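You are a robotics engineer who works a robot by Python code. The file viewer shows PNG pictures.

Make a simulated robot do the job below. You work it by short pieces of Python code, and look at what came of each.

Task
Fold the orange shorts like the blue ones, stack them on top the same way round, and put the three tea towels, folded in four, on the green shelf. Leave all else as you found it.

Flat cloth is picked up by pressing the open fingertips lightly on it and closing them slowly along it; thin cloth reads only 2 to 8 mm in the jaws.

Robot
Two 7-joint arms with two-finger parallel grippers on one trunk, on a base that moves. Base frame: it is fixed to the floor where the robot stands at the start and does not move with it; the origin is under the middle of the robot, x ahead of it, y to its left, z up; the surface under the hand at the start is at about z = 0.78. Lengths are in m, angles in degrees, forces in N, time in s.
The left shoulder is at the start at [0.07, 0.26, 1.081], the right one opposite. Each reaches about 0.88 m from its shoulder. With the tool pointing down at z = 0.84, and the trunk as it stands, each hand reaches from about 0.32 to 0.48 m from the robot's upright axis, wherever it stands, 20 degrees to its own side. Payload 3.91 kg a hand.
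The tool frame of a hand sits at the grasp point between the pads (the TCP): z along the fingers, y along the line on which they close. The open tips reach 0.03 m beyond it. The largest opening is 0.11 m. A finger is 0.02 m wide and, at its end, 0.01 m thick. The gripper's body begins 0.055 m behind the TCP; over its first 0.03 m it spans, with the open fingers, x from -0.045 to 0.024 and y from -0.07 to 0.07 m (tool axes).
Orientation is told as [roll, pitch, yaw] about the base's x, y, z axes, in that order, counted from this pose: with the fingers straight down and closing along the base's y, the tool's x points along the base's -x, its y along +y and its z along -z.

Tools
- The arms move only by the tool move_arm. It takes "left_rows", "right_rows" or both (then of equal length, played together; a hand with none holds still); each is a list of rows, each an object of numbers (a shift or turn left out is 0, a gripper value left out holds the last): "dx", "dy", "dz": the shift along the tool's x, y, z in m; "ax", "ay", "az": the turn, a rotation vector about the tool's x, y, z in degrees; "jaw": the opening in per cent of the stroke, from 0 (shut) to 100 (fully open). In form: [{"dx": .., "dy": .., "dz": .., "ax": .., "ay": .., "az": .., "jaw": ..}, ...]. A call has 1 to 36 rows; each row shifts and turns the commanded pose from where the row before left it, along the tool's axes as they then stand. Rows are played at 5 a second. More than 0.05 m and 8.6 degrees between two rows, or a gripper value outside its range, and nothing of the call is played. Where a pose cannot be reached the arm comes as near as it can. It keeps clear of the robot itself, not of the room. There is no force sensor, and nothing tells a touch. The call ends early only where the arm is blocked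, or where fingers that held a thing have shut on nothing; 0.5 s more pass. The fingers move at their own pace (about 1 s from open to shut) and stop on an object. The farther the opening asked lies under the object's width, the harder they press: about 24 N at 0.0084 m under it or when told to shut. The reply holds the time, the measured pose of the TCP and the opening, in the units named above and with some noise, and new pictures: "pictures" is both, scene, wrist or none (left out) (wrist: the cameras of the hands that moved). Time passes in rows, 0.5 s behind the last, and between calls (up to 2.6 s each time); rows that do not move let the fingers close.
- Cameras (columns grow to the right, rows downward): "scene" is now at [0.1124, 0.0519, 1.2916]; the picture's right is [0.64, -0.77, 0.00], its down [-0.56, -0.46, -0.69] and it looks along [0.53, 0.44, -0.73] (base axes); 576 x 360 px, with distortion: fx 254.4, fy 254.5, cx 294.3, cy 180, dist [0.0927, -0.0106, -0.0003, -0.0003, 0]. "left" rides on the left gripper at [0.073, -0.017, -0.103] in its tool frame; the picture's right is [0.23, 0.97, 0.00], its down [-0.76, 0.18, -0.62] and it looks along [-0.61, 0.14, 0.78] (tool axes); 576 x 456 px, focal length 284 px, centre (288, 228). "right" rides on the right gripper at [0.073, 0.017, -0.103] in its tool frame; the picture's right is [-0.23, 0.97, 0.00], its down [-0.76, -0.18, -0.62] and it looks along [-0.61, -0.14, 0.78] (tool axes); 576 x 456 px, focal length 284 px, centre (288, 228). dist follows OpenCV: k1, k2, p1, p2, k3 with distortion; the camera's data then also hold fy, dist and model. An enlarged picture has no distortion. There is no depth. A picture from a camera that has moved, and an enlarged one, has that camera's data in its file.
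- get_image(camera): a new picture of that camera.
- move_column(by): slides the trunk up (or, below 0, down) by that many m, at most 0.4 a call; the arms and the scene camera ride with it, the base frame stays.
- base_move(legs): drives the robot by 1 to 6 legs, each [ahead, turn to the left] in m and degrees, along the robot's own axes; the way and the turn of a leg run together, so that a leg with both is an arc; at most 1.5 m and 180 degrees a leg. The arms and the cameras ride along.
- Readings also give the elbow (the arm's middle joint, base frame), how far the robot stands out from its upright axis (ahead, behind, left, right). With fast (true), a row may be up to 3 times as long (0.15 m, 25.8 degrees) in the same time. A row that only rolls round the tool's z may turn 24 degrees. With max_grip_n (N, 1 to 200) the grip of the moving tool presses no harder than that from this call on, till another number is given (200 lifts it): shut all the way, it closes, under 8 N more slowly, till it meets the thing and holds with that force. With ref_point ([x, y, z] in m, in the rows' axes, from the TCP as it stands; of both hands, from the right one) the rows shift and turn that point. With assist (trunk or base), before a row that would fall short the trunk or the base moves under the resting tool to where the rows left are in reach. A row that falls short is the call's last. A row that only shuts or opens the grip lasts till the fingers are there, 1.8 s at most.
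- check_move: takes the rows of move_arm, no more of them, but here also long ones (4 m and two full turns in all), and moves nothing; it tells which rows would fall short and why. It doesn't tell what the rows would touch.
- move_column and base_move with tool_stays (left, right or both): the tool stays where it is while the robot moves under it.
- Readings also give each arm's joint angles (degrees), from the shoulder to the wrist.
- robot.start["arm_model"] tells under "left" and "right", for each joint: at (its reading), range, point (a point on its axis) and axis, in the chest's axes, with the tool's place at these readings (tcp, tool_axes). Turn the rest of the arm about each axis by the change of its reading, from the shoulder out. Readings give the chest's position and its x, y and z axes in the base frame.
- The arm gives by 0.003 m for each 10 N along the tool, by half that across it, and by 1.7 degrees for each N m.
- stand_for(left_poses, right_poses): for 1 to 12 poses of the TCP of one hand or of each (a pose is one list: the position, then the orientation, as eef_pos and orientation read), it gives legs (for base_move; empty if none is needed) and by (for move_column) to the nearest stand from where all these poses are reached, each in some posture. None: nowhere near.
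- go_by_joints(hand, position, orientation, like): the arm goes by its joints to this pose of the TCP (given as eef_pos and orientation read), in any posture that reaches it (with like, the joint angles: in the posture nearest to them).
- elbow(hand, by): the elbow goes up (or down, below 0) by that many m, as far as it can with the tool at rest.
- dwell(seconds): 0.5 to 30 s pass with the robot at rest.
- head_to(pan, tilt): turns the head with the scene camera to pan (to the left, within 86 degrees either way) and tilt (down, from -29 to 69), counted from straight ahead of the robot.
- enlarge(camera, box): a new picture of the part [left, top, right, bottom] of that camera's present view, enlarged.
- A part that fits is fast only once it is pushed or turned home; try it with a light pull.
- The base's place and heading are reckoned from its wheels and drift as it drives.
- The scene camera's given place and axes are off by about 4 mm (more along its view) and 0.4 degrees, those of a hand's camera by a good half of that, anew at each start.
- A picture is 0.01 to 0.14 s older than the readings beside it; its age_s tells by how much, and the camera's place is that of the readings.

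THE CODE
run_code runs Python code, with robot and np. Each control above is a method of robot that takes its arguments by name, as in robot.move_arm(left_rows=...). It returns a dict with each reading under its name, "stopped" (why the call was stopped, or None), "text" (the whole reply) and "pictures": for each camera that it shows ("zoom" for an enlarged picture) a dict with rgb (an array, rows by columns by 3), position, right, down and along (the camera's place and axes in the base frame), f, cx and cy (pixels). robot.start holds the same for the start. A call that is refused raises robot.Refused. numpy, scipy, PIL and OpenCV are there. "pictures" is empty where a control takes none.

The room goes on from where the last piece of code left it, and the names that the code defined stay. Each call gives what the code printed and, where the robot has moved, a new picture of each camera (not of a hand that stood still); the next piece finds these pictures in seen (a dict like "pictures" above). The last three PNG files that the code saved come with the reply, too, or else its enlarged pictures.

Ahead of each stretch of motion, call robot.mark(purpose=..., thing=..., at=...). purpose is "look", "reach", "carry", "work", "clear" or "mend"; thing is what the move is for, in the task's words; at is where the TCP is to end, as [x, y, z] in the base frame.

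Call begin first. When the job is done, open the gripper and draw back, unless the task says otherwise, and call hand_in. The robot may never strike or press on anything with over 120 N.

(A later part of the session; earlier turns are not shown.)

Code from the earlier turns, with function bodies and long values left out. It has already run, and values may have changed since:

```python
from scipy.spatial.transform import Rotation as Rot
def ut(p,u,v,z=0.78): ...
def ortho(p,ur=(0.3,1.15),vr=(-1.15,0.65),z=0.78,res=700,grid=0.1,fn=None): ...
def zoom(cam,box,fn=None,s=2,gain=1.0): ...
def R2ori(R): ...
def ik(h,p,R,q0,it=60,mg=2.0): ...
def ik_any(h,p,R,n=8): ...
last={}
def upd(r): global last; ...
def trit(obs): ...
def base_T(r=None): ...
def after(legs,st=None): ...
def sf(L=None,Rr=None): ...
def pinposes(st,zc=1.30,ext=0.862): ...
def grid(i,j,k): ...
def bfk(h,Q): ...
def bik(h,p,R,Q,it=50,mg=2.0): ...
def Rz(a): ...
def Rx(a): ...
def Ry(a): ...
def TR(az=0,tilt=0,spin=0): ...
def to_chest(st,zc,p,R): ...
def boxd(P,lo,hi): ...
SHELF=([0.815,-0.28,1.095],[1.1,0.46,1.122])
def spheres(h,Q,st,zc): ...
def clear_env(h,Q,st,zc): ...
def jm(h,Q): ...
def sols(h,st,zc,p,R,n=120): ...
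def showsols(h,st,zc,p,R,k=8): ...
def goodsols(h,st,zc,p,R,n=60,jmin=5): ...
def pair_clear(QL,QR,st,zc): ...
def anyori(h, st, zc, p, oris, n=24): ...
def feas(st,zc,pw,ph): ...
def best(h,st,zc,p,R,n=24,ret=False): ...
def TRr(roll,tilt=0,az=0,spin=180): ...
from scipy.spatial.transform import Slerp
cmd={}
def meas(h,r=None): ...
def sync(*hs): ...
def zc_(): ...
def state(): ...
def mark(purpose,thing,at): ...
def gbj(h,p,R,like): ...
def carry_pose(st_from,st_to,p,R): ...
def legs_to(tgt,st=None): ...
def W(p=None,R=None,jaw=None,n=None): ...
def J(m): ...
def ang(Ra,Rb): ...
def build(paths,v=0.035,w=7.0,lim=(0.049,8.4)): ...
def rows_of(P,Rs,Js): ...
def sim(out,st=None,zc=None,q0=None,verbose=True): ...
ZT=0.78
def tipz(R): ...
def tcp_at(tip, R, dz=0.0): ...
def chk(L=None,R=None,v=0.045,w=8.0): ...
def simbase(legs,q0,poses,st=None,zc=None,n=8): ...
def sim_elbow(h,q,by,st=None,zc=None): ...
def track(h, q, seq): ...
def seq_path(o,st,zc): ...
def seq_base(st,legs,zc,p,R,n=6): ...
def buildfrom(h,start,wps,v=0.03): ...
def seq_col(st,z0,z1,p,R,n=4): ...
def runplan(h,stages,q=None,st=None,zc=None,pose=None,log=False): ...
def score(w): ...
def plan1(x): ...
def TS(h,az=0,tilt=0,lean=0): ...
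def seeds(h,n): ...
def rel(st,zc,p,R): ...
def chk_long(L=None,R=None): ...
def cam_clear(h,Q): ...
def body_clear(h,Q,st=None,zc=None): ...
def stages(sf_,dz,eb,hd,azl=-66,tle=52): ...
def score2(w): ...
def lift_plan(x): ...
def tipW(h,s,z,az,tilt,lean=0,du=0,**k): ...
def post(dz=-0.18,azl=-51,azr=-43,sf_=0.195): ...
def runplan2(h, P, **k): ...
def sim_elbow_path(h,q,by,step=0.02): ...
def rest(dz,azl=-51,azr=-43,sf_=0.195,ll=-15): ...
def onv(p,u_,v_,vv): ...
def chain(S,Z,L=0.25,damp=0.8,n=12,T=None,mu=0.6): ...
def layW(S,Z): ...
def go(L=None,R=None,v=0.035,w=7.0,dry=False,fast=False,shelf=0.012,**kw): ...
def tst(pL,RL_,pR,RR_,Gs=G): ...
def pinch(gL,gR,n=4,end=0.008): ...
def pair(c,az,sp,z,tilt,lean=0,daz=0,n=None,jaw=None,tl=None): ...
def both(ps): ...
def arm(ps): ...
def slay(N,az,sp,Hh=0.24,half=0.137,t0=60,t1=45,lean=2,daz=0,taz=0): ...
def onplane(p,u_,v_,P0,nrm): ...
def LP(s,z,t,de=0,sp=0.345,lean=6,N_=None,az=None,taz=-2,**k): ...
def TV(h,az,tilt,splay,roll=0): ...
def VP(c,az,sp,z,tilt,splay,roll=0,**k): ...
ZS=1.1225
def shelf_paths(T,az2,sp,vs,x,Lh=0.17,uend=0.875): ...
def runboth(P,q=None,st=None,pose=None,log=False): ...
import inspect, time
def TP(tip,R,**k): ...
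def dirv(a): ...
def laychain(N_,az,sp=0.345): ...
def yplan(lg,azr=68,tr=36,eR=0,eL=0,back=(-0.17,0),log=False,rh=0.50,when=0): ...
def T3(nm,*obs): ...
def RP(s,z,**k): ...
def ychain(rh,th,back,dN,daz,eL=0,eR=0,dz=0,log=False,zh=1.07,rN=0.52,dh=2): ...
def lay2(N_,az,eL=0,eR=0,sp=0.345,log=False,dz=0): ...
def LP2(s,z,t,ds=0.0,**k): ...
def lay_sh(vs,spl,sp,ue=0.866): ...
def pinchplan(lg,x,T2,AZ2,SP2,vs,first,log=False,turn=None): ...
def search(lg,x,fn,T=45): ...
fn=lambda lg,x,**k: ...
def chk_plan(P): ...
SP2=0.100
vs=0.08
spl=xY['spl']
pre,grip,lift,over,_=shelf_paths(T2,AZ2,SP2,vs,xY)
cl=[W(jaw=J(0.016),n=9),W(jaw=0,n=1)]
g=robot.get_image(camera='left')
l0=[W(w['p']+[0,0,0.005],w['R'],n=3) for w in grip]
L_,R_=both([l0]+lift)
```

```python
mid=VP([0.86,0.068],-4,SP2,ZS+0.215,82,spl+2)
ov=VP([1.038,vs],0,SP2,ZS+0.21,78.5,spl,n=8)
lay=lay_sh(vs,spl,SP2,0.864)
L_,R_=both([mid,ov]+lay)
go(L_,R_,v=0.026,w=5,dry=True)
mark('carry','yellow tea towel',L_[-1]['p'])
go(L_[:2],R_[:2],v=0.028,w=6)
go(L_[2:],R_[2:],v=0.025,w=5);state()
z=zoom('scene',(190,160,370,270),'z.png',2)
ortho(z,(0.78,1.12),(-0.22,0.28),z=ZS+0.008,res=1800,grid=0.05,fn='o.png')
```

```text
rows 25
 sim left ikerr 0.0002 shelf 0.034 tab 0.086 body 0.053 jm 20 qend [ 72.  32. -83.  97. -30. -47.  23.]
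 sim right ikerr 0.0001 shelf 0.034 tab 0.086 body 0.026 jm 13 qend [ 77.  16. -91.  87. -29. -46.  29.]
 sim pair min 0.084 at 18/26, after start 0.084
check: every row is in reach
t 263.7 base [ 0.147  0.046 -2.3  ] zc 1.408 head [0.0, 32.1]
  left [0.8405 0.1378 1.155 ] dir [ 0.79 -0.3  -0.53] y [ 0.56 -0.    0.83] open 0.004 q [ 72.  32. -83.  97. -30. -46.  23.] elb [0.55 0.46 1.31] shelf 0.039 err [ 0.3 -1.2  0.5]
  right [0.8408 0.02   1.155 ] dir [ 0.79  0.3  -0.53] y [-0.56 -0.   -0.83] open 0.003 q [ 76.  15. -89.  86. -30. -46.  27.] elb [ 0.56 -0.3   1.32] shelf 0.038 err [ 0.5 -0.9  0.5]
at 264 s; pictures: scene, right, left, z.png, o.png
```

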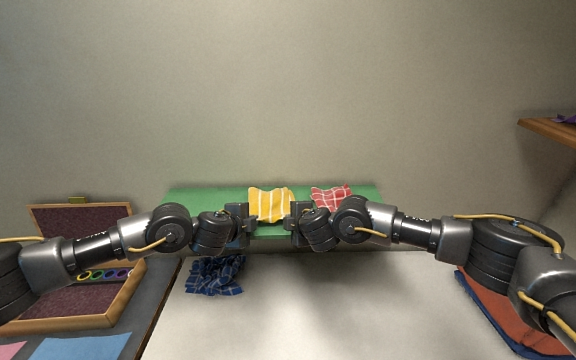

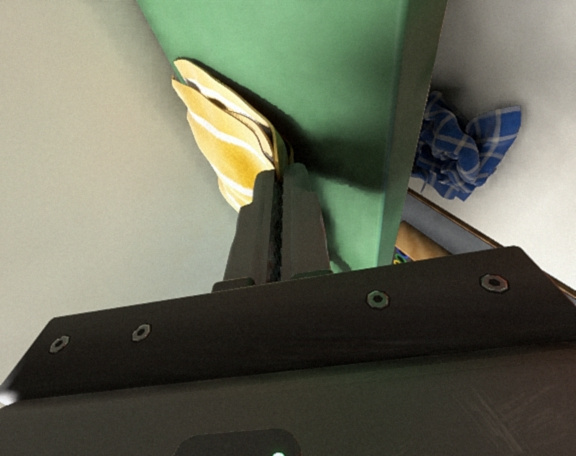

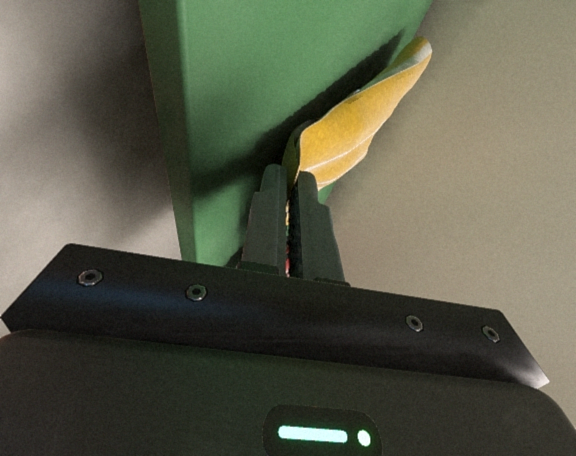

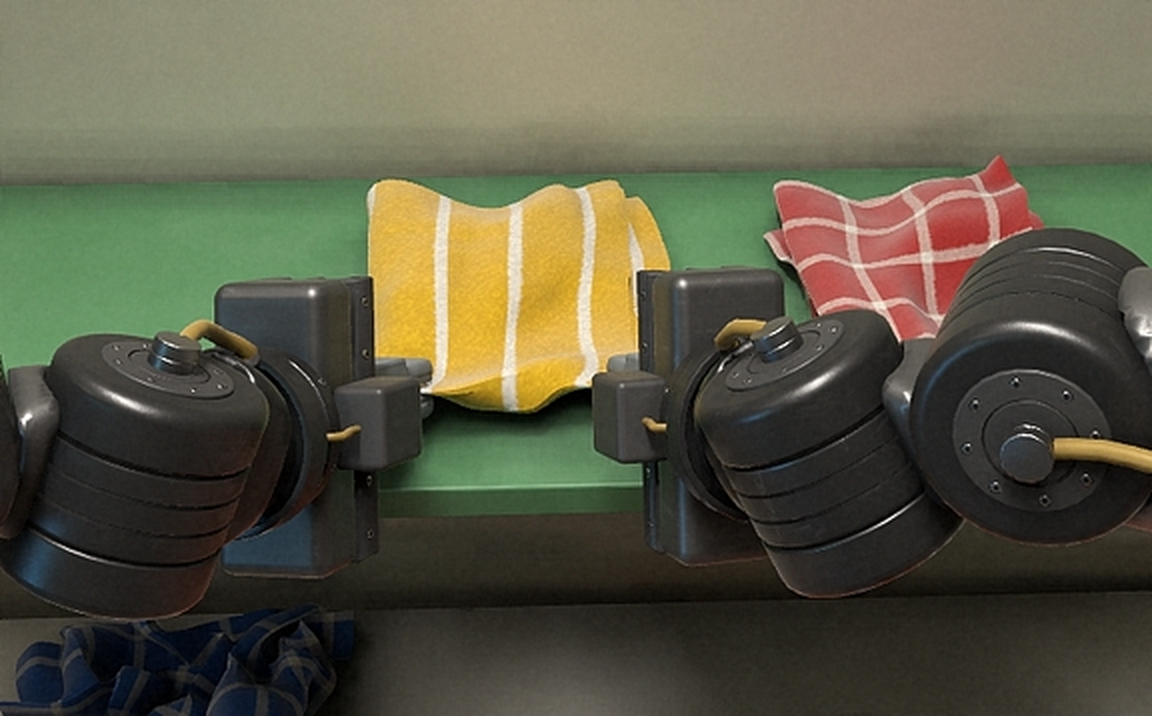

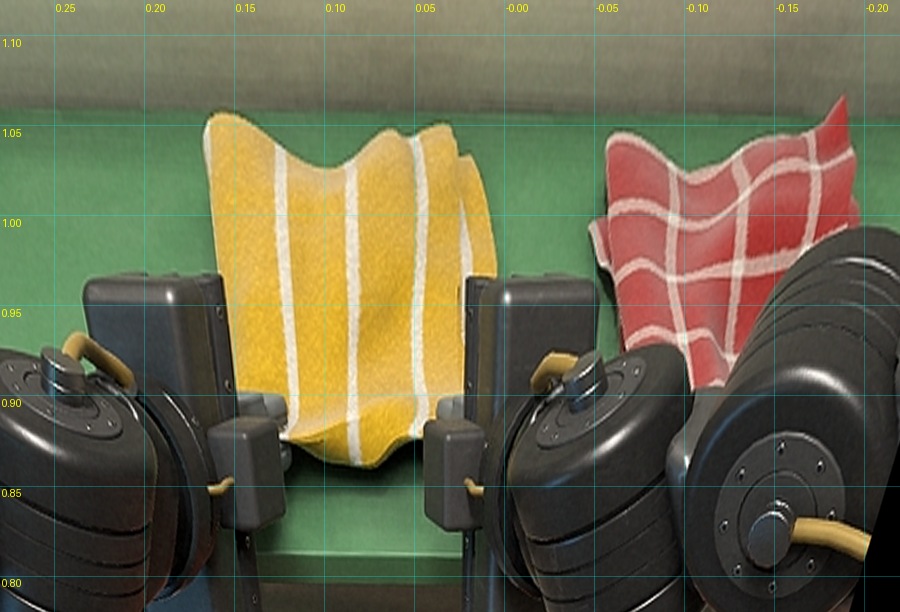

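```python
mark('clear','yellow tea towel',[0.74,0.18,1.21])
seq=[VP([0.864,vs],0,SP2,ZS+0.021,56,spl,jaw=J(0.022),n=2),VP([0.864,vs],0,SP2,ZS+0.021,56,spl,n=2),
     VP([0.825,vs],0,SP2+0.025,ZS+0.037,56,spl,n=3),VP([0.755,vs],0,SP2+0.10,ZS+0.06,55,spl,n=3)]
L_,R_=both(seq)
go(L_,R_,dry=True)
go(L_,R_);state()
z=zoom('scene',(190,160,370,270),'z.png',2)
zb=zoom('scene',(175,245,265,305),'b.png',2,1.5)
```

```text
rows 10
 sim left ikerr 0.0002 shelf 0.042 tab 0.228 body 0.050 jm 19 qend [ 76.  42. -80. 125. -55. -55.  51.]
 sim right ikerr 0.0003 shelf 0.042 tab 0.228 body 0.048 jm 23 qend [ 77.  25. -81. 116. -61. -58.  56.]
 sim pair min 0.084 at 0/11, after start 0.084
check: every row is in reach
t 267.0 base [ 0.147  0.046 -2.3  ] zc 1.408 head [0.0, 32.1]
  left [0.7316 0.1881 1.1998] dir [ 0.78 -0.3  -0.54] y [0.57 0.   0.82] open 0.0219 q [ 75.  43. -79. 125. -55. -54.  50.] elb [0.52 0.52 1.34] shelf 0.158 err [ 0.  -1.   0.9]
  right [ 0.7309 -0.0297  1.1997] dir [ 0.78  0.3  -0.54] y [-0.57  0.   -0.82] open 0.022 q [ 78.  24. -82. 115. -60. -58.  56.] elb [ 0.55 -0.36  1.34] shelf 0.157 err [-0.7 -0.6  0.8]
at 267 s; pictures: scene, right, left, z.png, b.png
```

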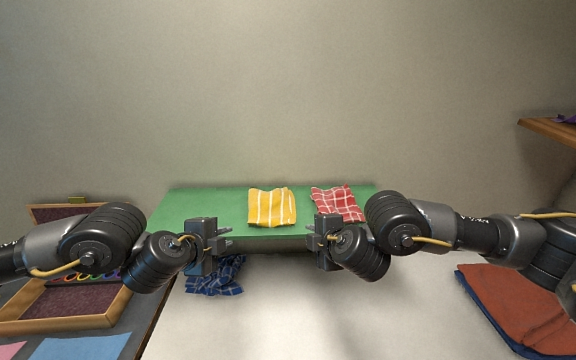

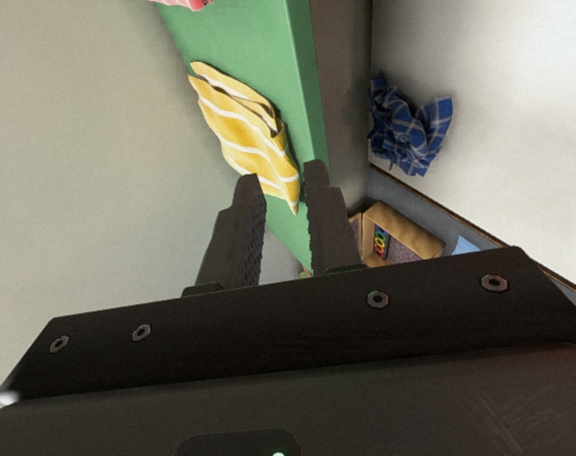

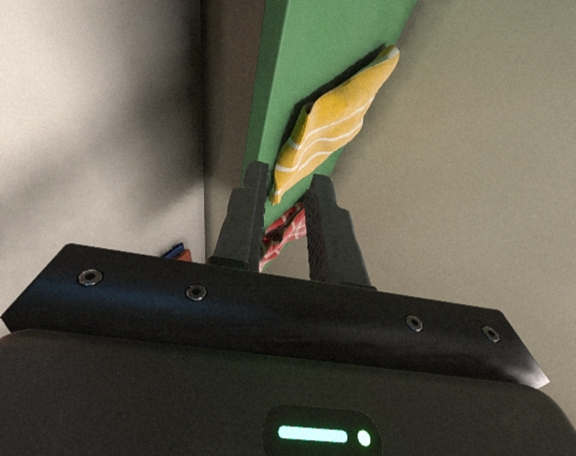

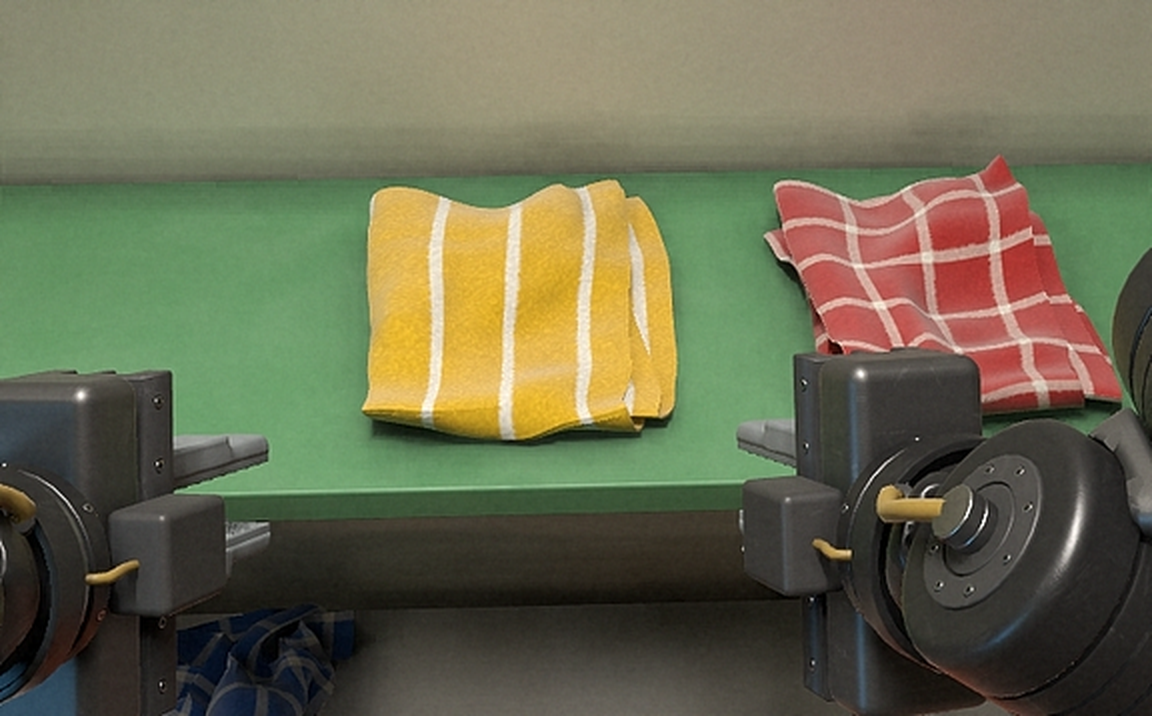

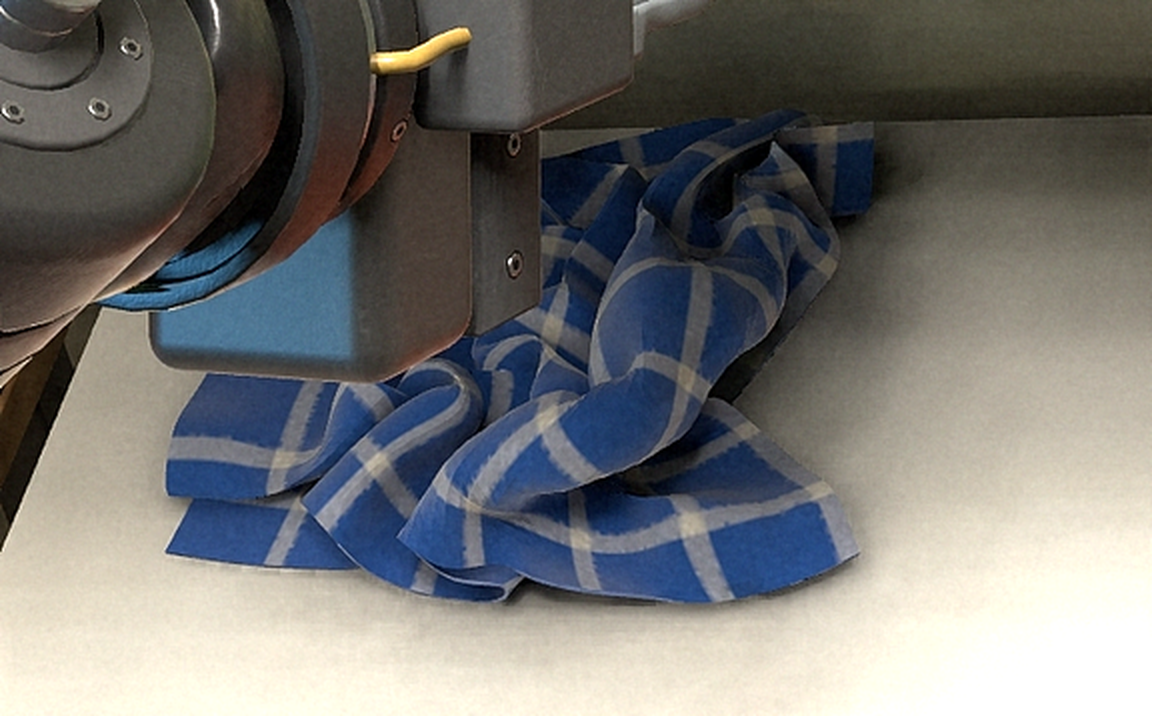

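```python
zr=zoom('right',(358,65,478,185),'a.png',2,1.6)
ortho(zb,(0.82,1.08),(0.15,0.48),z=0.785,res=3000,grid=0.02,fn='o.png')
```

```text
at 267 s; pictures: a.png, o.png
```

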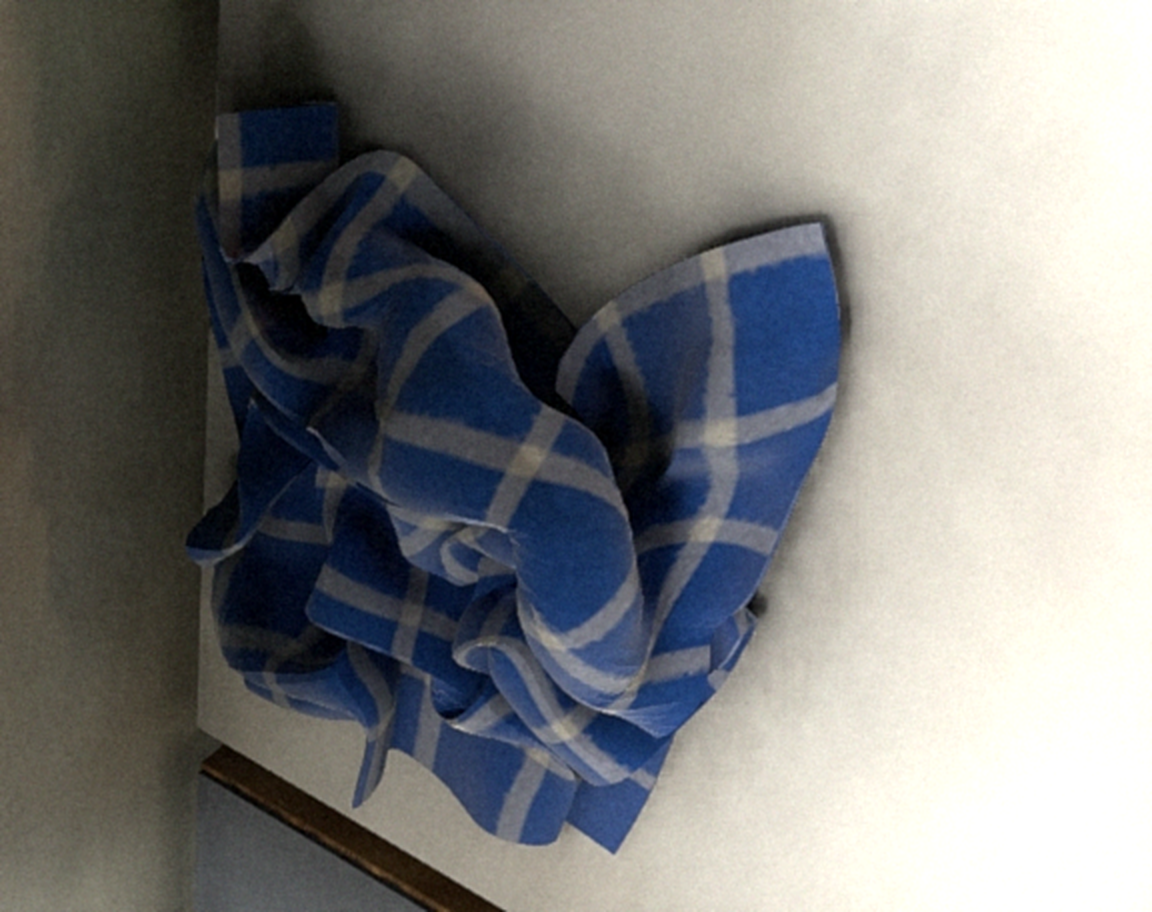

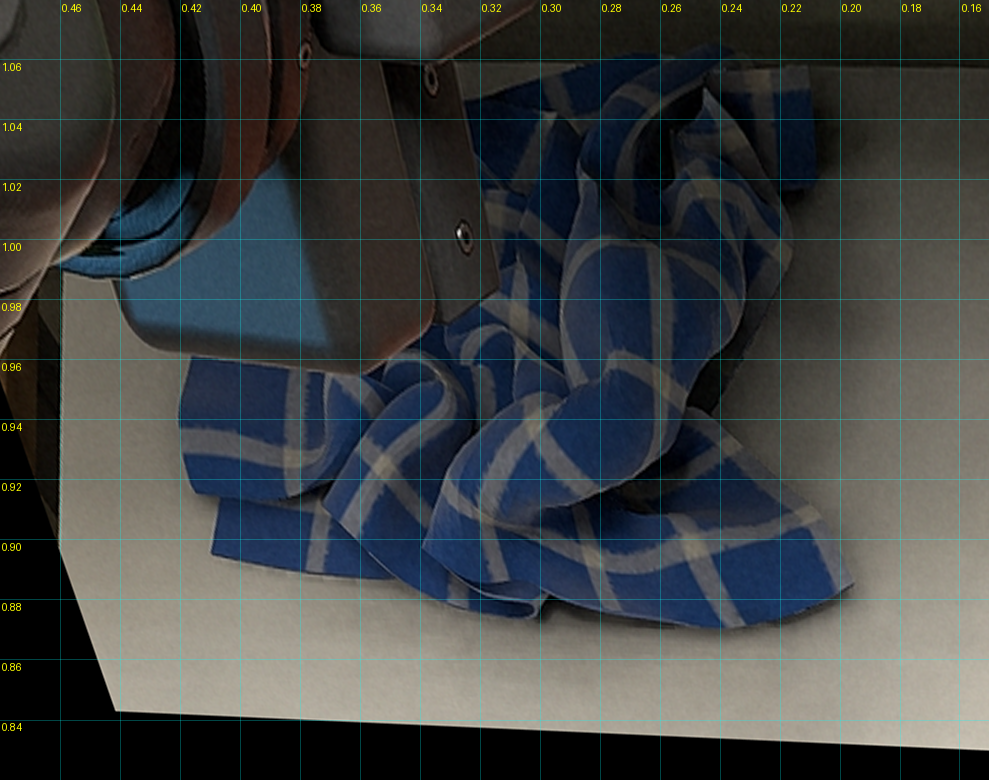

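```python
T3('R corner',(zb,860,552),(zr,820,223))
T3('R edge line1',(zb,725,600),(zr,838,395))
T3('R cross',(zb,690,525),(zr,720,435))
T3('R side',(zb,825,487),(zr,712,255))
T3('R side2',(zb,750,425),(zr,607,312))
T3('R edge line2',(zb,588,588),(zr,775,545))
T3('L corner',(zb,166,551),(zr,613,853))
T3('L line',(zb,275,567),(zr,652,780))
T3('overhang',(zb,168,455),(zr,510,840))
T3('overhang cross',(zb,285,460),(zr,538,758))
T3('pleat',(zb,400,537),(zr,670,735))
print(SHELF)
```

```text
R corner [0.8783 0.1929 0.7915] [[1.0, 4.0], [-6.2, 1.8]]
R edge line1 [0.8646 0.2319 0.7901] [[1.1, 4.4], [-6.4, 1.6]]
R cross [0.8838 0.2443 0.8006] [[0.7, 3.6], [-5.0, 1.1]]
R side [0.8991 0.2059 0.795 ] [[0.8, 3.9], [-5.7, 1.5]]
R side2 [0.9256 0.2335 0.7904] [[0.8, 4.7], [-6.4, 1.5]]
R edge line2 [0.8668 0.2726 0.7952] [[0.9, 4.7], [-6.2, 1.3]]
L corner [0.892  0.4076 0.7865] [[0.3, 3.6], [-3.8, 0.4]]
L line [0.8858 0.3729 0.7859] [[0.4, 3.0], [-3.3, 0.4]]
overhang [0.9204 0.4138 0.7954] [[0.2, 2.8], [-2.8, 0.3]]
overhang cross [0.9171 0.3767 0.7948] [[0.3, 3.2], [-3.4, 0.4]]
pleat [0.8728 0.3268 0.8127] [[1.0, 6.9], [-8.2, 1.2]]
([0.815, -0.28, 1.095], [1.1, 0.46, 1.122])
at 267 s; pictures: none, as the robot has not moved
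```

```python
def legclear(st): return min(np.hypot(st[0]-0.516,st[1]-0.45),np.hypot(st[0]-0.406,st[1]+0.339))
out=[];t0=time.time()
RL=TS('left',0,0,-3);RR=TS('right',15,0,3)
gL=TP([0.90,0.385,0.78],RL);gR=TP([0.888,0.215,0.78],RR)
for u_,v_ in((0.30,0.18),(0.33,0.16),(0.36,0.14),(0.40,0.13),(0.26,0.22)):
  for hd in(0,10,20,30):
    for zc in(1.15,1.25,1.33,1.41):
        st=np.array([u_,v_,hd]);a,qa=best('left',st,zc,gL['p'],gL['R'],ret=True);b,qb=best('right',st,zc,gR['p'],gR['R'],ret=True)
        out.append((round(min(a,b),1),st,zc,round(legclear(st),3),round(a,1),round(b,1),None if qa is None else qa.round(),None if qb is None else qb.round()))
out.sort(key=lambda o:-o[0])
for o in out[:10]: print(o)
print(time.time()-t0);print({k:v_ for k,v_ in last.items() if 'out' in k or 'stands' in k})
```

```text
(np.float64(13.4), array([ 0.4 ,  0.13, 20.  ]), 1.33, np.float64(0.34), np.float64(13.4), np.float64(16.1), array([ 31., -10.,  -9.,  58., -39., -91., -58.]), array([ 15.,  -7., -23.,  83.,  15., -99., -77.]))
(np.float64(11.8), array([ 0.33,  0.16, 10.  ]), 1.33, np.float64(0.345), np.float64(16.1), np.float64(11.8), array([ 35.,  -7.,  -6.,  53., -23., -88., -68.]), array([ 33., -10., -13.,  55., -42., -88., -37.]))
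(np.float64(11.5), array([ 0.3 ,  0.18, 10.  ]), 1.25, np.float64(0.346), np.float64(15.2), np.float64(11.5), array([ 48.,  -8.,  -1.,  43., -62., -92., -32.]), array([  34.,  -11.,  -22.,   68.,   27., -103.,  -97.]))
(np.float64(11.5), array([ 0.36,  0.14, 10.  ]), 1.33, np.float64(0.347), np.float64(17.0), np.float64(11.5), array([ 29.,  -6.,  -1.,  62., -32., -93., -64.]), array([ 31., -12., -15.,  57., -50., -89., -26.]))
(np.float64(11.4), array([ 0.36,  0.14, 20.  ]), 1.33, np.float64(0.347), np.float64(11.4), np.float64(15.7), array([ 39., -11., -13.,  45., -29., -84., -64.]), array([ 20.,  -7., -20.,  76.,  26., -97., -90.]))
(np.float64(11.2), array([ 0.3 ,  0.18, 10.  ]), 1.33, np.float64(0.346), np.float64(11.2), np.float64(12.8), array([ 41., -11.,  -8.,  41.,  -0., -83., -86.]), array([ 34., -10., -11.,  53., -23., -88., -57.]))
(np.float64(10.7), array([ 0.26,  0.22, 10.  ]), 1.25, np.float64(0.344), np.float64(10.7), np.float64(13.3), array([ 53., -12.,  -8.,  32., -28., -85., -57.]), array([  37.,  -10.,  -13.,   63.,   16., -101.,  -95.]))
(np.float64(9.9), array([ 0.33,  0.16, 10.  ]), 1.25, np.float64(0.345), np.float64(11.2), np.float64(9.9), array([  33.,   -9.,   -7.,   69.,   -3., -104.,  -86.]), array([  29.,  -13.,  -20.,   74.,    7., -105.,  -78.]))
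(np.float64(9.7), array([ 0.4 ,  0.13, 10.  ]), 1.33, np.float64(0.34), np.float64(17.0), np.float64(9.7), array([  24.,   -5.,  -18.,   72.,   45.,  -98., -126.]), array([ 20., -13., -24.,  72.,  -4., -95., -64.]))
(np.float64(7.7), array([0.26, 0.22, 0.  ]), 1.25, np.float64(0.344), np.float64(17.0), np.float64(7.7), array([ 47.,  -3.,   5.,  44., -61., -93., -30.]), array([ 50., -15., -11.,  36., -37., -87., -49.]))
1.27817964553833
{"left joints allow a turn about the tool's z of": [230.0, -120.0], "right joints allow a turn about the tool's z of": [130.0, -260.0], 'stands out': [0.63, 0.28, 0.57, 0.45]}
at 267 s; pictures: none, as the robot has not moved
```

```python
def OF(h,c,az,t,dz=0.0,o=0.055,lean=0,**k):
    # pose whose near finger's lowest edge is at c=(u,v), dz over the table
    R=TS(h,az,t,lean);f=np.r_[dirv(az),0];cl=f*np.cos(np.radians(t))+np.array([0,0,np.sin(np.radians(t))])
    tip=np.array([c[0],c[1],ZT+dz+0.01*abs(R[2,0])])+cl*(o/2+0.01);return TP(tip,R,**k)
def bplan(lg,dz,t0=35,ue=0.715,log=False,q=None):
    st=after(lg);zc=zc_()+dz
    pre=[OF('left',st[:2]+0.50*dirv(st[2]+16),4,30,0.085,lean=-3),OF('right',st[:2]+0.49*dirv(st[2]-6),16,30,0.085,lean=3)]
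    hov=[OF('left',[0.875,0.392],4,t0,0.035,lean=-3),OF('right',[0.862,0.212],16,t0,0.035,lean=3)]
    prs=[OF('left',[0.901,0.392],4,t0,0,lean=-3),OF('right',[0.884,0.216],16,t0,0,lean=3)]
    drg=[OF('left',[ue,0.385],4,22,0,lean=-3),OF('right',[ue+0.02,0.13],10,22,0,lean=3)]
    pin=[OF('left',[ue-0.03,0.385],4,0,0,lean=-3),OF('right',[ue-0.01,0.13],10,0,0,lean=3)]
    toP=[W(*rel(st,zc,w['p'],w['R'])) for w in pre]
    P=[('ride',lg),('col',dz),arm([hov,prs]),arm([drg,pin])]
    res_={}
    for i,h in enumerate(('left','right')):
        p0=toP[i]['p']+[0,0,dz]
        seed=np.array([[8,8,-10,105,-10 if h=='left' else -25,-85,-75.]])
        q0,e=bik(h,*to_chest(base_T(),zc_(),p0,toP[i]['R']),seed,it=40,mg=3)
        res_[h]=runplan(h,P,q=q0[0],pose=(p0,toP[i]['R']),log=log)+(q0[0],p0,toP[i]['R'])
    return min(score2(res_[h][0]) for h in res_),res_,P,st
out=[]
for t1,d,t2 in((42,0.17,-28),(45,0.19,-32),(40,0.19,-22),(48,0.18,-36),(38,0.17,-18),(44,0.20,-26)):
  for dz in(0,-0.04):
    for t0 in(33,42):
        lg=[[0,t1],[d,t2]];s,r,P,st=bplan(lg,dz,t0);out.append((round(s,1),lg,dz,t0,st,round(legclear(st),3),r['left'][0].round(3),r['right'][0].round(3)))
out.sort(key=lambda o:-o[0])
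for o in out[:10]: print(o)
o=out[0];s,r,P,st=bplan(o[1],o[2],o[3],log=True);print(r['left'][5].round(),r['right'][5].round())
```

```text
(np.float64(18.5), [[0, 38], [0.17, -18]], 0, 42, array([ 0.299,  0.123, 17.7  ]), np.float64(0.392), array([ 0.   ,  0.052,  0.036, 17.287,  0.044]), array([ 0.   ,  0.046,  0.042, 20.053,  0.044]))
(np.float64(18.5), [[0, 38], [0.17, -18]], -0.04, 42, array([ 0.299,  0.123, 17.7  ]), np.float64(0.392), array([ 0.   ,  0.052,  0.04 , 16.488,  0.044]), array([ 0.   ,  0.046,  0.037, 17.111,  0.044]))
(np.float64(17.0), [[0, 42], [0.17, -28]], 0, 42, array([ 0.299,  0.119, 11.7  ]), np.float64(0.396), array([ 0.   ,  0.05 ,  0.052, 20.349,  0.044]), array([ 0.   ,  0.043,  0.046, 18.05 ,  0.044]))
(np.float64(17.0), [[0, 42], [0.17, -28]], -0.04, 42, array([ 0.299,  0.119, 11.7  ]), np.float64(0.396), array([ 0.   ,  0.05 ,  0.05 , 17.681,  0.044]), array([ 0.   ,  0.043,  0.043, 15.861,  0.044]))
(np.float64(15.8), [[0, 48], [0.18, -36]], 0, 42, array([0.304, 0.129, 9.7  ]), np.float64(0.385), array([ 0.   ,  0.049,  0.052, 20.528,  0.044]), array([ 0.   ,  0.04 ,  0.046, 17.806,  0.044]))
(np.float64(15.8), [[0, 48], [0.18, -36]], -0.04, 42, array([0.304, 0.129, 9.7  ]), np.float64(0.385), array([ 0.   ,  0.049,  0.051, 17.56 ,  0.044]), array([ 0.   ,  0.04 ,  0.044, 15.689,  0.044]))
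(np.float64(15.2), [[0, 40], [0.19, -22]], 0, 42, array([ 0.316,  0.131, 15.7  ]), np.float64(0.377), array([ 0.   ,  0.05 ,  0.043, 18.779,  0.044]), array([ 0.   ,  0.038,  0.044, 19.975,  0.044]))
(np.float64(15.2), [[0, 40], [0.19, -22]], -0.04, 42, array([ 0.316,  0.131, 15.7  ]), np.float64(0.377), array([ 0.   ,  0.05 ,  0.048, 16.943,  0.044]), array([ 0.   ,  0.038,  0.039, 17.246,  0.044]))
(np.float64(13.6), [[0, 45], [0.19, -32]], 0, 42, array([ 0.315,  0.131, 10.7  ]), np.float64(0.377), array([ 0.   ,  0.048,  0.053, 20.194,  0.044]), array([ 0.   ,  0.034,  0.046, 18.522,  0.044]))
(np.float64(13.6), [[0, 45], [0.19, -32]], -0.04, 42, array([ 0.315,  0.131, 10.7  ]), np.float64(0.377), array([ 0.   ,  0.048,  0.051, 17.37 ,  0.044]), array([ 0.   ,  0.034,  0.043, 16.235,  0.044]))
    left ride [ 0.3   0.12 17.7 ] 1.41 [ 0.     0.096  0.053 23.417  0.143] [  2.   0. -14. 102. -12. -74. -77.] elb [0.33 0.4  1.03]
    left arm [ 0.3   0.12 17.7 ] 1.41 [ 0.     0.052  0.036 17.287  0.044] [ 28.  -6. -23.  44.  -1. -31. -77.] elb [0.5  0.41 1.09]
    left arm [ 0.3   0.12 17.7 ] 1.41 [ 0.     0.081  0.042 17.862  0.049] [ 15.  -5. -11.  71. -14. -86. -77.] elb [0.42 0.39 1.05]
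    right ride [ 0.3   0.12 17.7 ] 1.41 [ 0.     0.058  0.042 33.562  0.143] [ 21.  11. -55.  94.   4. -79. -35.] elb [ 0.6  -0.1   1.06]
    right arm [ 0.3   0.12 17.7 ] 1.41 [ 0.     0.046  0.047 32.742  0.044] [ 28.  10. -65.  65.  12. -48. -31.] elb [ 0.64 -0.08  1.08]
    right arm [ 0.3   0.12 17.7 ] 1.41 [ 0.     0.066  0.046 20.053  0.049] [  6.  -3. -12.  82. -31. -88. -40.] elb [ 0.51 -0.06  1.04]
[  2.   0. -14. 102. -12. -74. -77.] [ 21.  11. -55.  94.   4. -79. -35.]
at 267 s; pictures: none, as the robot has not moved
```

```python
lgB=[[0,38],[0.17,-18]];s,rB,PB,stB=bplan(lgB,0,40)
print(s)
tg={h:W(rB[h][6],rB[h][7],jaw=J(0.055)) for h in rB}
for h in tg: print(h,tg[h]['p'].round(3),rB[h][5].round())
mid={h:W((cmd[h]['p']+tg[h]['p'])/2+[-0.02,0,0],Slerp([0,1],Rot.from_matrix([cmd[h]['R'],tg[h]['R']]))(0.5).as_matrix()) for h in tg}
o=go([mid['left'],tg['left']],[mid['right'],tg['right']],v=0.045,w=8,dry=True)
for h in tg:
    q0=np.array(last[h+'_joint angles'],float);Q=q0+(rB[h][5]-q0)*np.linspace(0,1,21)[:,None]
    cs,ct=clear_env(h,Q,base_T(),zc_());p_,R_m,_,_=bfk(h,Q);tip=(p_+R_m[:,:,2]*0.03)@Rz(base_T()[2]).T+[*base_T()[:2],zc_()]
    print(h,cs.min().round(3),ct.min().round(3),body_clear(h,Q,base_T(),zc_()).min().round(3));print(tip[::3].round(3))
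```

```text
16.83711240873694
left [0.65  0.161 0.91 ] [  2.   0. -14. 102. -12. -74. -77.]
right [ 0.649 -0.027  0.91 ] [ 21.  11. -55.  94.   4. -79. -35.]
rows 8
 sim left ikerr 0.0002 shelf 0.133 tab 0.143 body 0.049 jm 19 qend [ 53.  31. -93. 101. -38. -52.  28.]
 sim right ikerr 0.0002 shelf 0.133 tab 0.143 body 0.046 jm 11 qend [ 58.  12. -98.  89. -57. -58.  65.]
 sim pair min 0.117 at 8/9, after start 0.117
check: every row is in reach
left 0.083 0.143 0.05
[[0.757 0.185 1.184]
 [0.759 0.125 1.175]
 [0.761 0.086 1.164]
 [0.765 0.069 1.142]
 [0.765 0.075 1.1  ]
 [0.752 0.098 1.035]
 [0.712 0.132 0.949]]
right 0.09 0.143 0.042
[[ 0.758 -0.015  1.184]
 [ 0.756  0.015  1.156]
 [ 0.755  0.032  1.126]
 [ 0.753  0.037  1.09 ]
 [ 0.746  0.03   1.045]
 [ 0.729  0.014  0.99 ]
 [ 0.697 -0.009  0.928]]
at 267 s; pictures: scene
```

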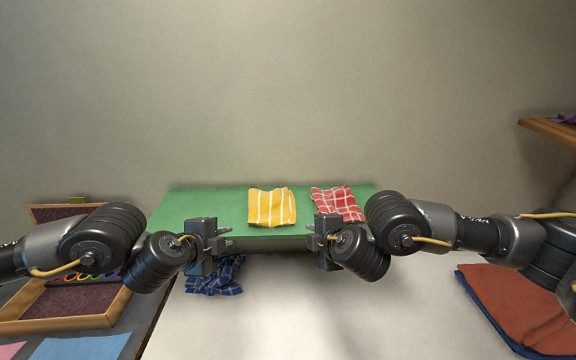

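```python
qL0=np.array(last['left_joint angles'],float);qR0=np.array(last['right_joint angles'],float);tt=np.linspace(0,1,21)[:,None]
QR=qR0+(rB['right'][5]-qR0)*tt;QL=qL0+(rB['left'][5]-qL0)*tt
d1=pair_clear(qL0[None],QR,base_T(),zc_()).min();d2=pair_clear(QL,QR[-1:],base_T(),zc_()).min();print(d1,d2)
assert min(d1,d2)>0.04
pre=PB[2][1]
mark('reach','blue tea towel',pre['right'][0]['p'])
gbj('right',tg['right']['p'],tg['right']['R'],rB['right'][5])
mark('reach','blue tea towel',pre['left'][0]['p'])
gbj('left',tg['left']['p'],tg['left']['R'],rB['left'][5]);state()
r=runboth([('ride',lgB)],log=True)
assert min(r['left'][0][1],r['right'][0][1])>0.035
r=upd(robot.base_move(legs=lgB));sync()
r=upd(robot.head_to(pan=0,tilt=55));state()
zs=zoom('scene',(220,110,380,230),'z.png',2,1.3)
```

```text
0.14209534091760134 0.0945740733379259
t 273.9 base [ 0.147  0.046 -2.3  ] zc 1.408 head [0.0, 32.1]
  left [0.65   0.1614 0.9105] dir [ 0.47 -0.18 -0.86] y [ 0.84 -0.22  0.5 ] open 0.0219 q [  2.   1. -13. 102. -14. -73. -75.] elb [0.27 0.3  1.03] shelf 0.159 err [0. 0. 0.]
  right [ 0.6495 -0.0269  0.9107] dir [ 0.5   0.01 -0.86] y [-0.86  0.08 -0.5 ] open 0.022 q [ 21.  10. -55.  93.   2. -78. -34.] elb [ 0.35 -0.27  1.06] shelf 0.156 err [-0.2  0.1  0. ]
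    left ride [ 0.3   0.12 17.7 ] 1.41 [ 0.     0.097  0.053 23.967  0.143] [  2.   1. -14. 102. -13. -73. -75.] elb [0.33 0.4  1.03]
    right ride [ 0.3   0.12 17.7 ] 1.41 [ 0.     0.058  0.042 33.771  0.144] [ 21.  11. -55.  94.   2. -79. -33.] elb [ 0.6  -0.1   1.06]
t 279.2 base [ 0.292  0.119 16.6  ] zc 1.408 head [0.0, 54.9]
  left [0.7352 0.3944 0.9102] dir [ 0.5  -0.02 -0.86] y [0.86 0.07 0.5 ] open 0.0219 q [  2.   0. -13. 102. -14. -73. -75.] elb [0.33 0.4  1.03] shelf 0.097 err [ 1.1 -0.1 -0.5]
  right [0.7963 0.2166 0.9104] dir [ 0.47  0.17 -0.87] y [-0.85 -0.2  -0.5 ] open 0.022 q [ 22.  10. -55.  93.   2. -79. -33.] elb [ 0.6  -0.11  1.06] shelf 0.061 err [ 1.3 -0.1 -0.6]
at 279 s; pictures: scene, right, left, z.png
```

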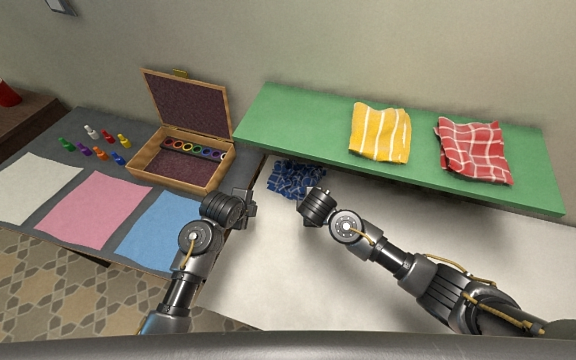

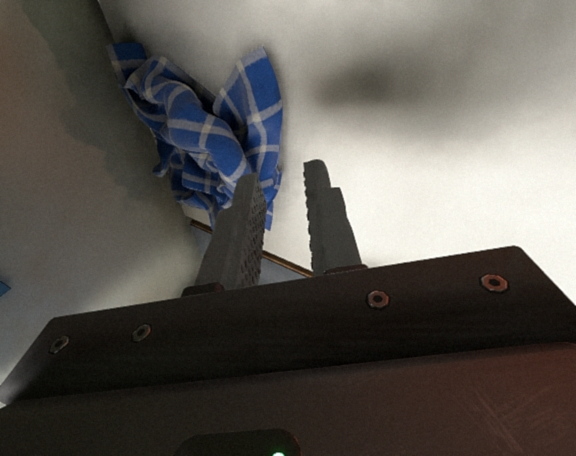

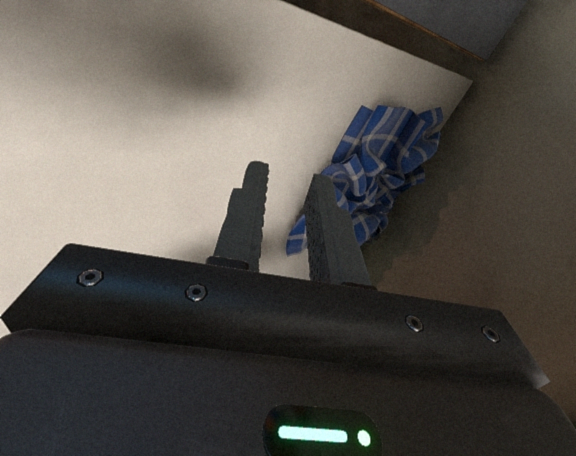

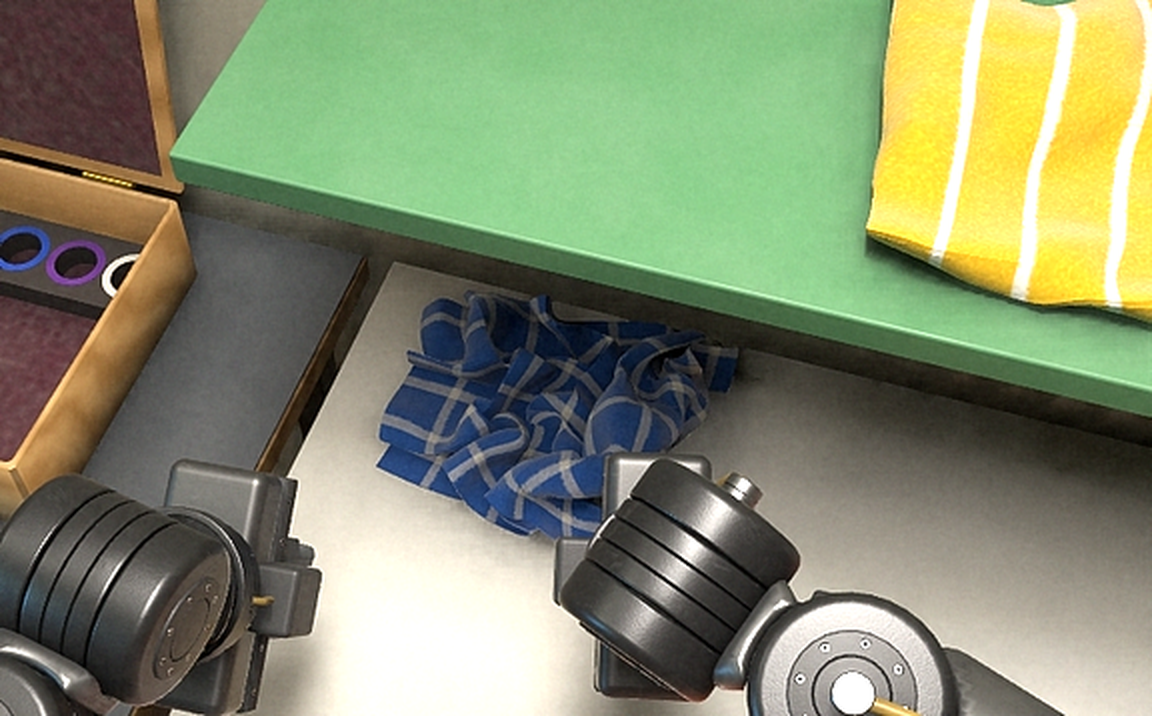

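```python
zl=zoom('left',(320,85,420,185),'a.png',2,1.8)
zr=zoom('right',(190,30,310,150),'b.png',2,1.3)
zs=zoom('scene',(262,150,322,200),'z.png',2,1.6)
```

```text
at 279 s; pictures: a.png, b.png, z.png
```

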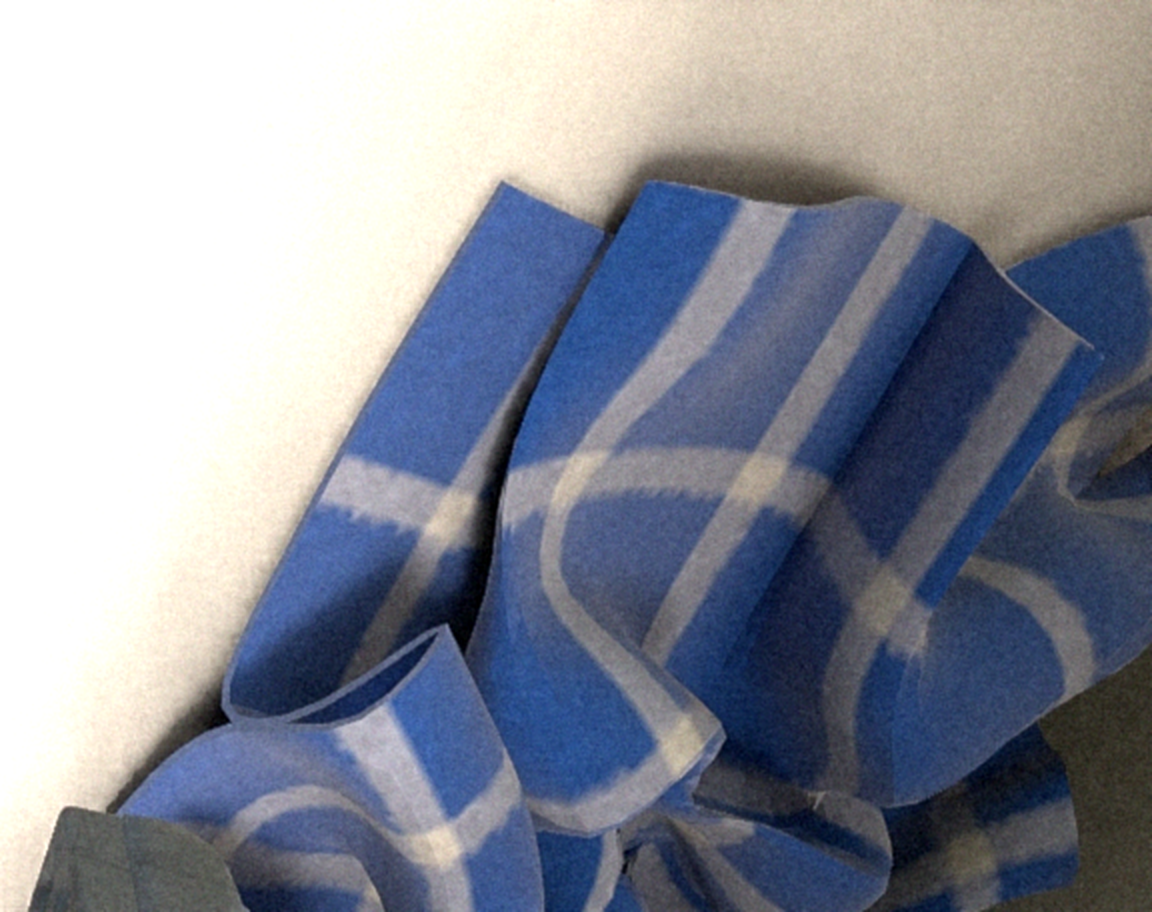

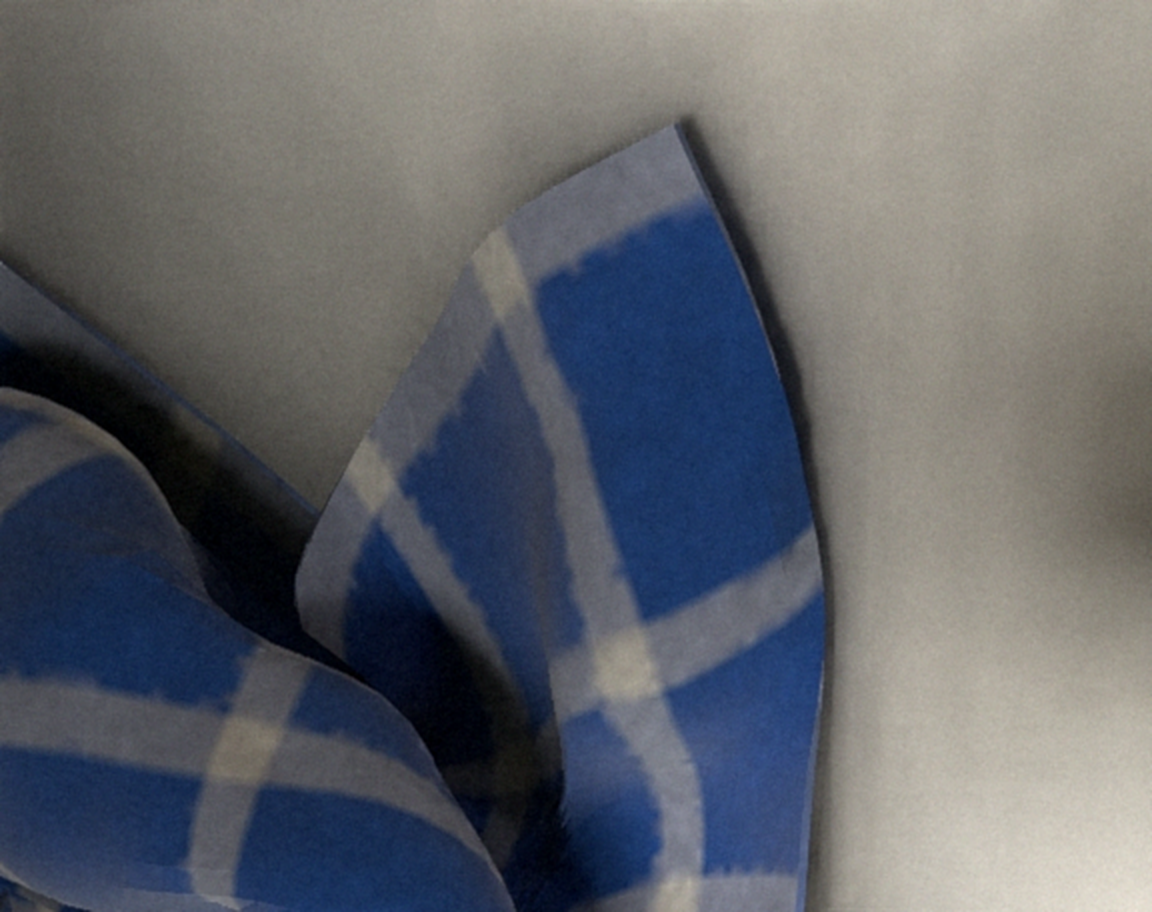

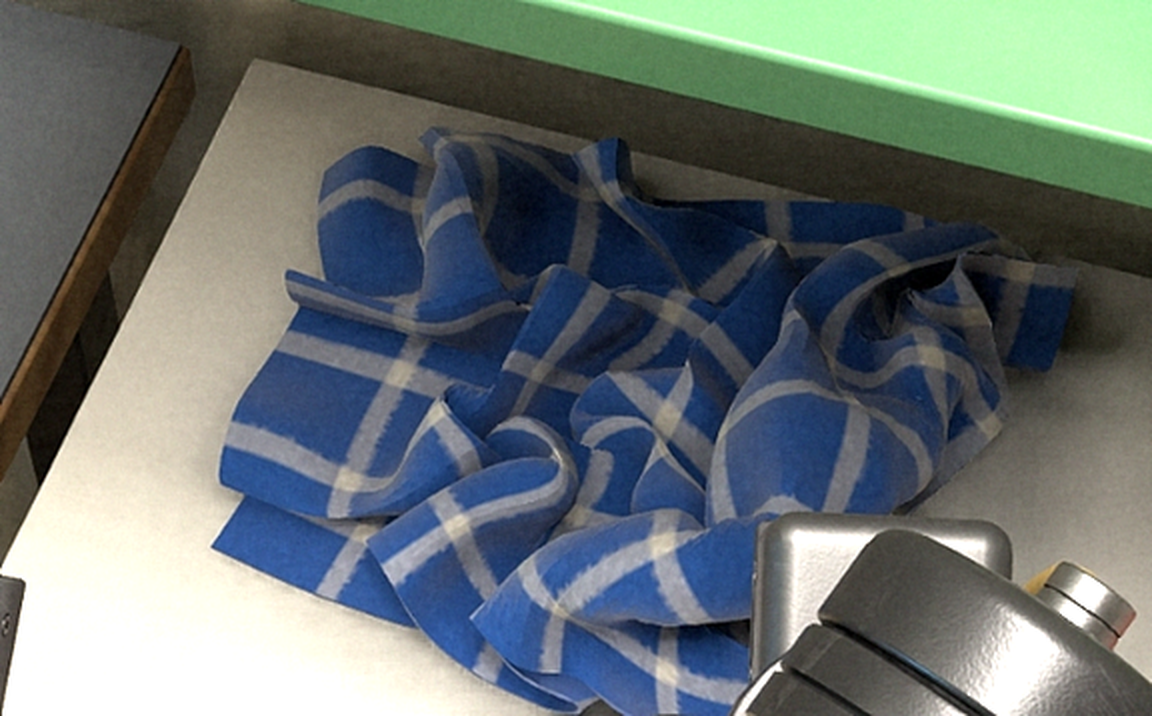

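```python
for nm,p_,a_,zz in(('Lc',zl,(503,182),0.782),('Le1',zl,(335,475),0.782),('Le2',zl,(228,690),0.783),('Lover',zl,(605,235),0.782),('Lover2',zl,(500,520),0.788),('Rc',zr,(678,125),0.787),('Re0',zr,(770,340),0.786),('Re1',zr,(820,560),0.785),('Rs',zr,(495,235),0.79)):
    print(nm,ut(p_,a_[0]/2,a_[1]/2,zz))
T3('Lc',(zl,503,182),(zs,212,547));T3('Lover',(zl,650,182),(zs,220,482));T3('Lx',(zl,450,515),(zs,362,535))
print(ut(zs,106,273.5,0.782))
```

```text
Lc [0.8926 0.4087 0.782 ]
Le1 [0.8873 0.3745 0.782 ]
Le2 [0.8845 0.3471 0.783 ]
Lover [0.9117 0.405  0.782 ]
Lover2 [0.9101 0.3733 0.788 ]
Rc [0.881  0.1915 0.787 ]
Re0 [0.8726 0.21   0.786 ]
Re1 [0.8684 0.2321 0.785 ]
Rs [0.9025 0.203  0.79  ]
Lc [0.9006 0.4084 0.7777] [[12.4, -3.0], [1.5, 4.6]]
Lover [0.919  0.4123 0.7813] [[12.9, -3.7], [1.9, 4.6]]
Lx [0.9145 0.3703 0.7799] [[11.1, -2.0], [1.3, 4.6]]
[0.9006 0.409  0.782 ]
at 279 s; pictures: none, as the robot has not moved
```

```python
t0=38
hov=[OF('left',[0.886,0.390],4,t0,0.022,lean=-1,jaw=J(0.055)),OF('right',[0.870,0.212],16,t0,0.028,lean=1,jaw=J(0.055))]
prs=[OF('left',[0.9003,0.390],4,t0,-0.001,lean=-1,n=3),OF('right',[0.883,0.216],16,t0,-0.001,lean=1,n=3)]
L_,R_=both([hov,prs])
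go(L_,R_,v=0.03,dry=True)
mark('reach','blue tea towel',L_[-1]['p'])
go(L_,R_,v=0.03);state()
zl=zoom('left',(170,80,420,270),'a.png',1.5,1.6)
zr=zoom('right',(170,80,420,270),'b.png',1.5,1.4)
```

```text
rows 9
 sim left ikerr 0.0001 shelf 0.041 tab 0.047 body 0.037 jm 17 qend [ 32.  -6. -24.  40.  -0. -34. -76.]
 sim right ikerr 0.0000 shelf 0.034 tab 0.047 body 0.042 jm 29 qend [ 30.   6. -60.  60.   6. -50. -33.]
 sim pair min 0.095 at 9/10, after start 0.095
check: every row is in reach
t 281.4 base [ 0.292  0.119 16.6  ] zc 1.408 head [0.0, 54.9]
  left [0.911  0.3912 0.8273] dir [ 0.62  0.03 -0.79] y [0.79 0.06 0.62] open 0.0549 q [ 31.  -5. -24.  41.  -1. -34. -76.] elb [0.51 0.4  1.1 ] shelf 0.068 err [-0.3 -0.   1.4]
  right [0.8941 0.2188 0.8281] dir [ 0.59  0.18 -0.79] y [-0.76 -0.2  -0.61] open 0.0538 q [ 30.   6. -60.  60.   6. -51. -33.] elb [ 0.63 -0.06  1.09] shelf 0.070 err [0.3 0.1 2.2]
at 281 s; pictures: scene, right, left, a.png, b.png
```

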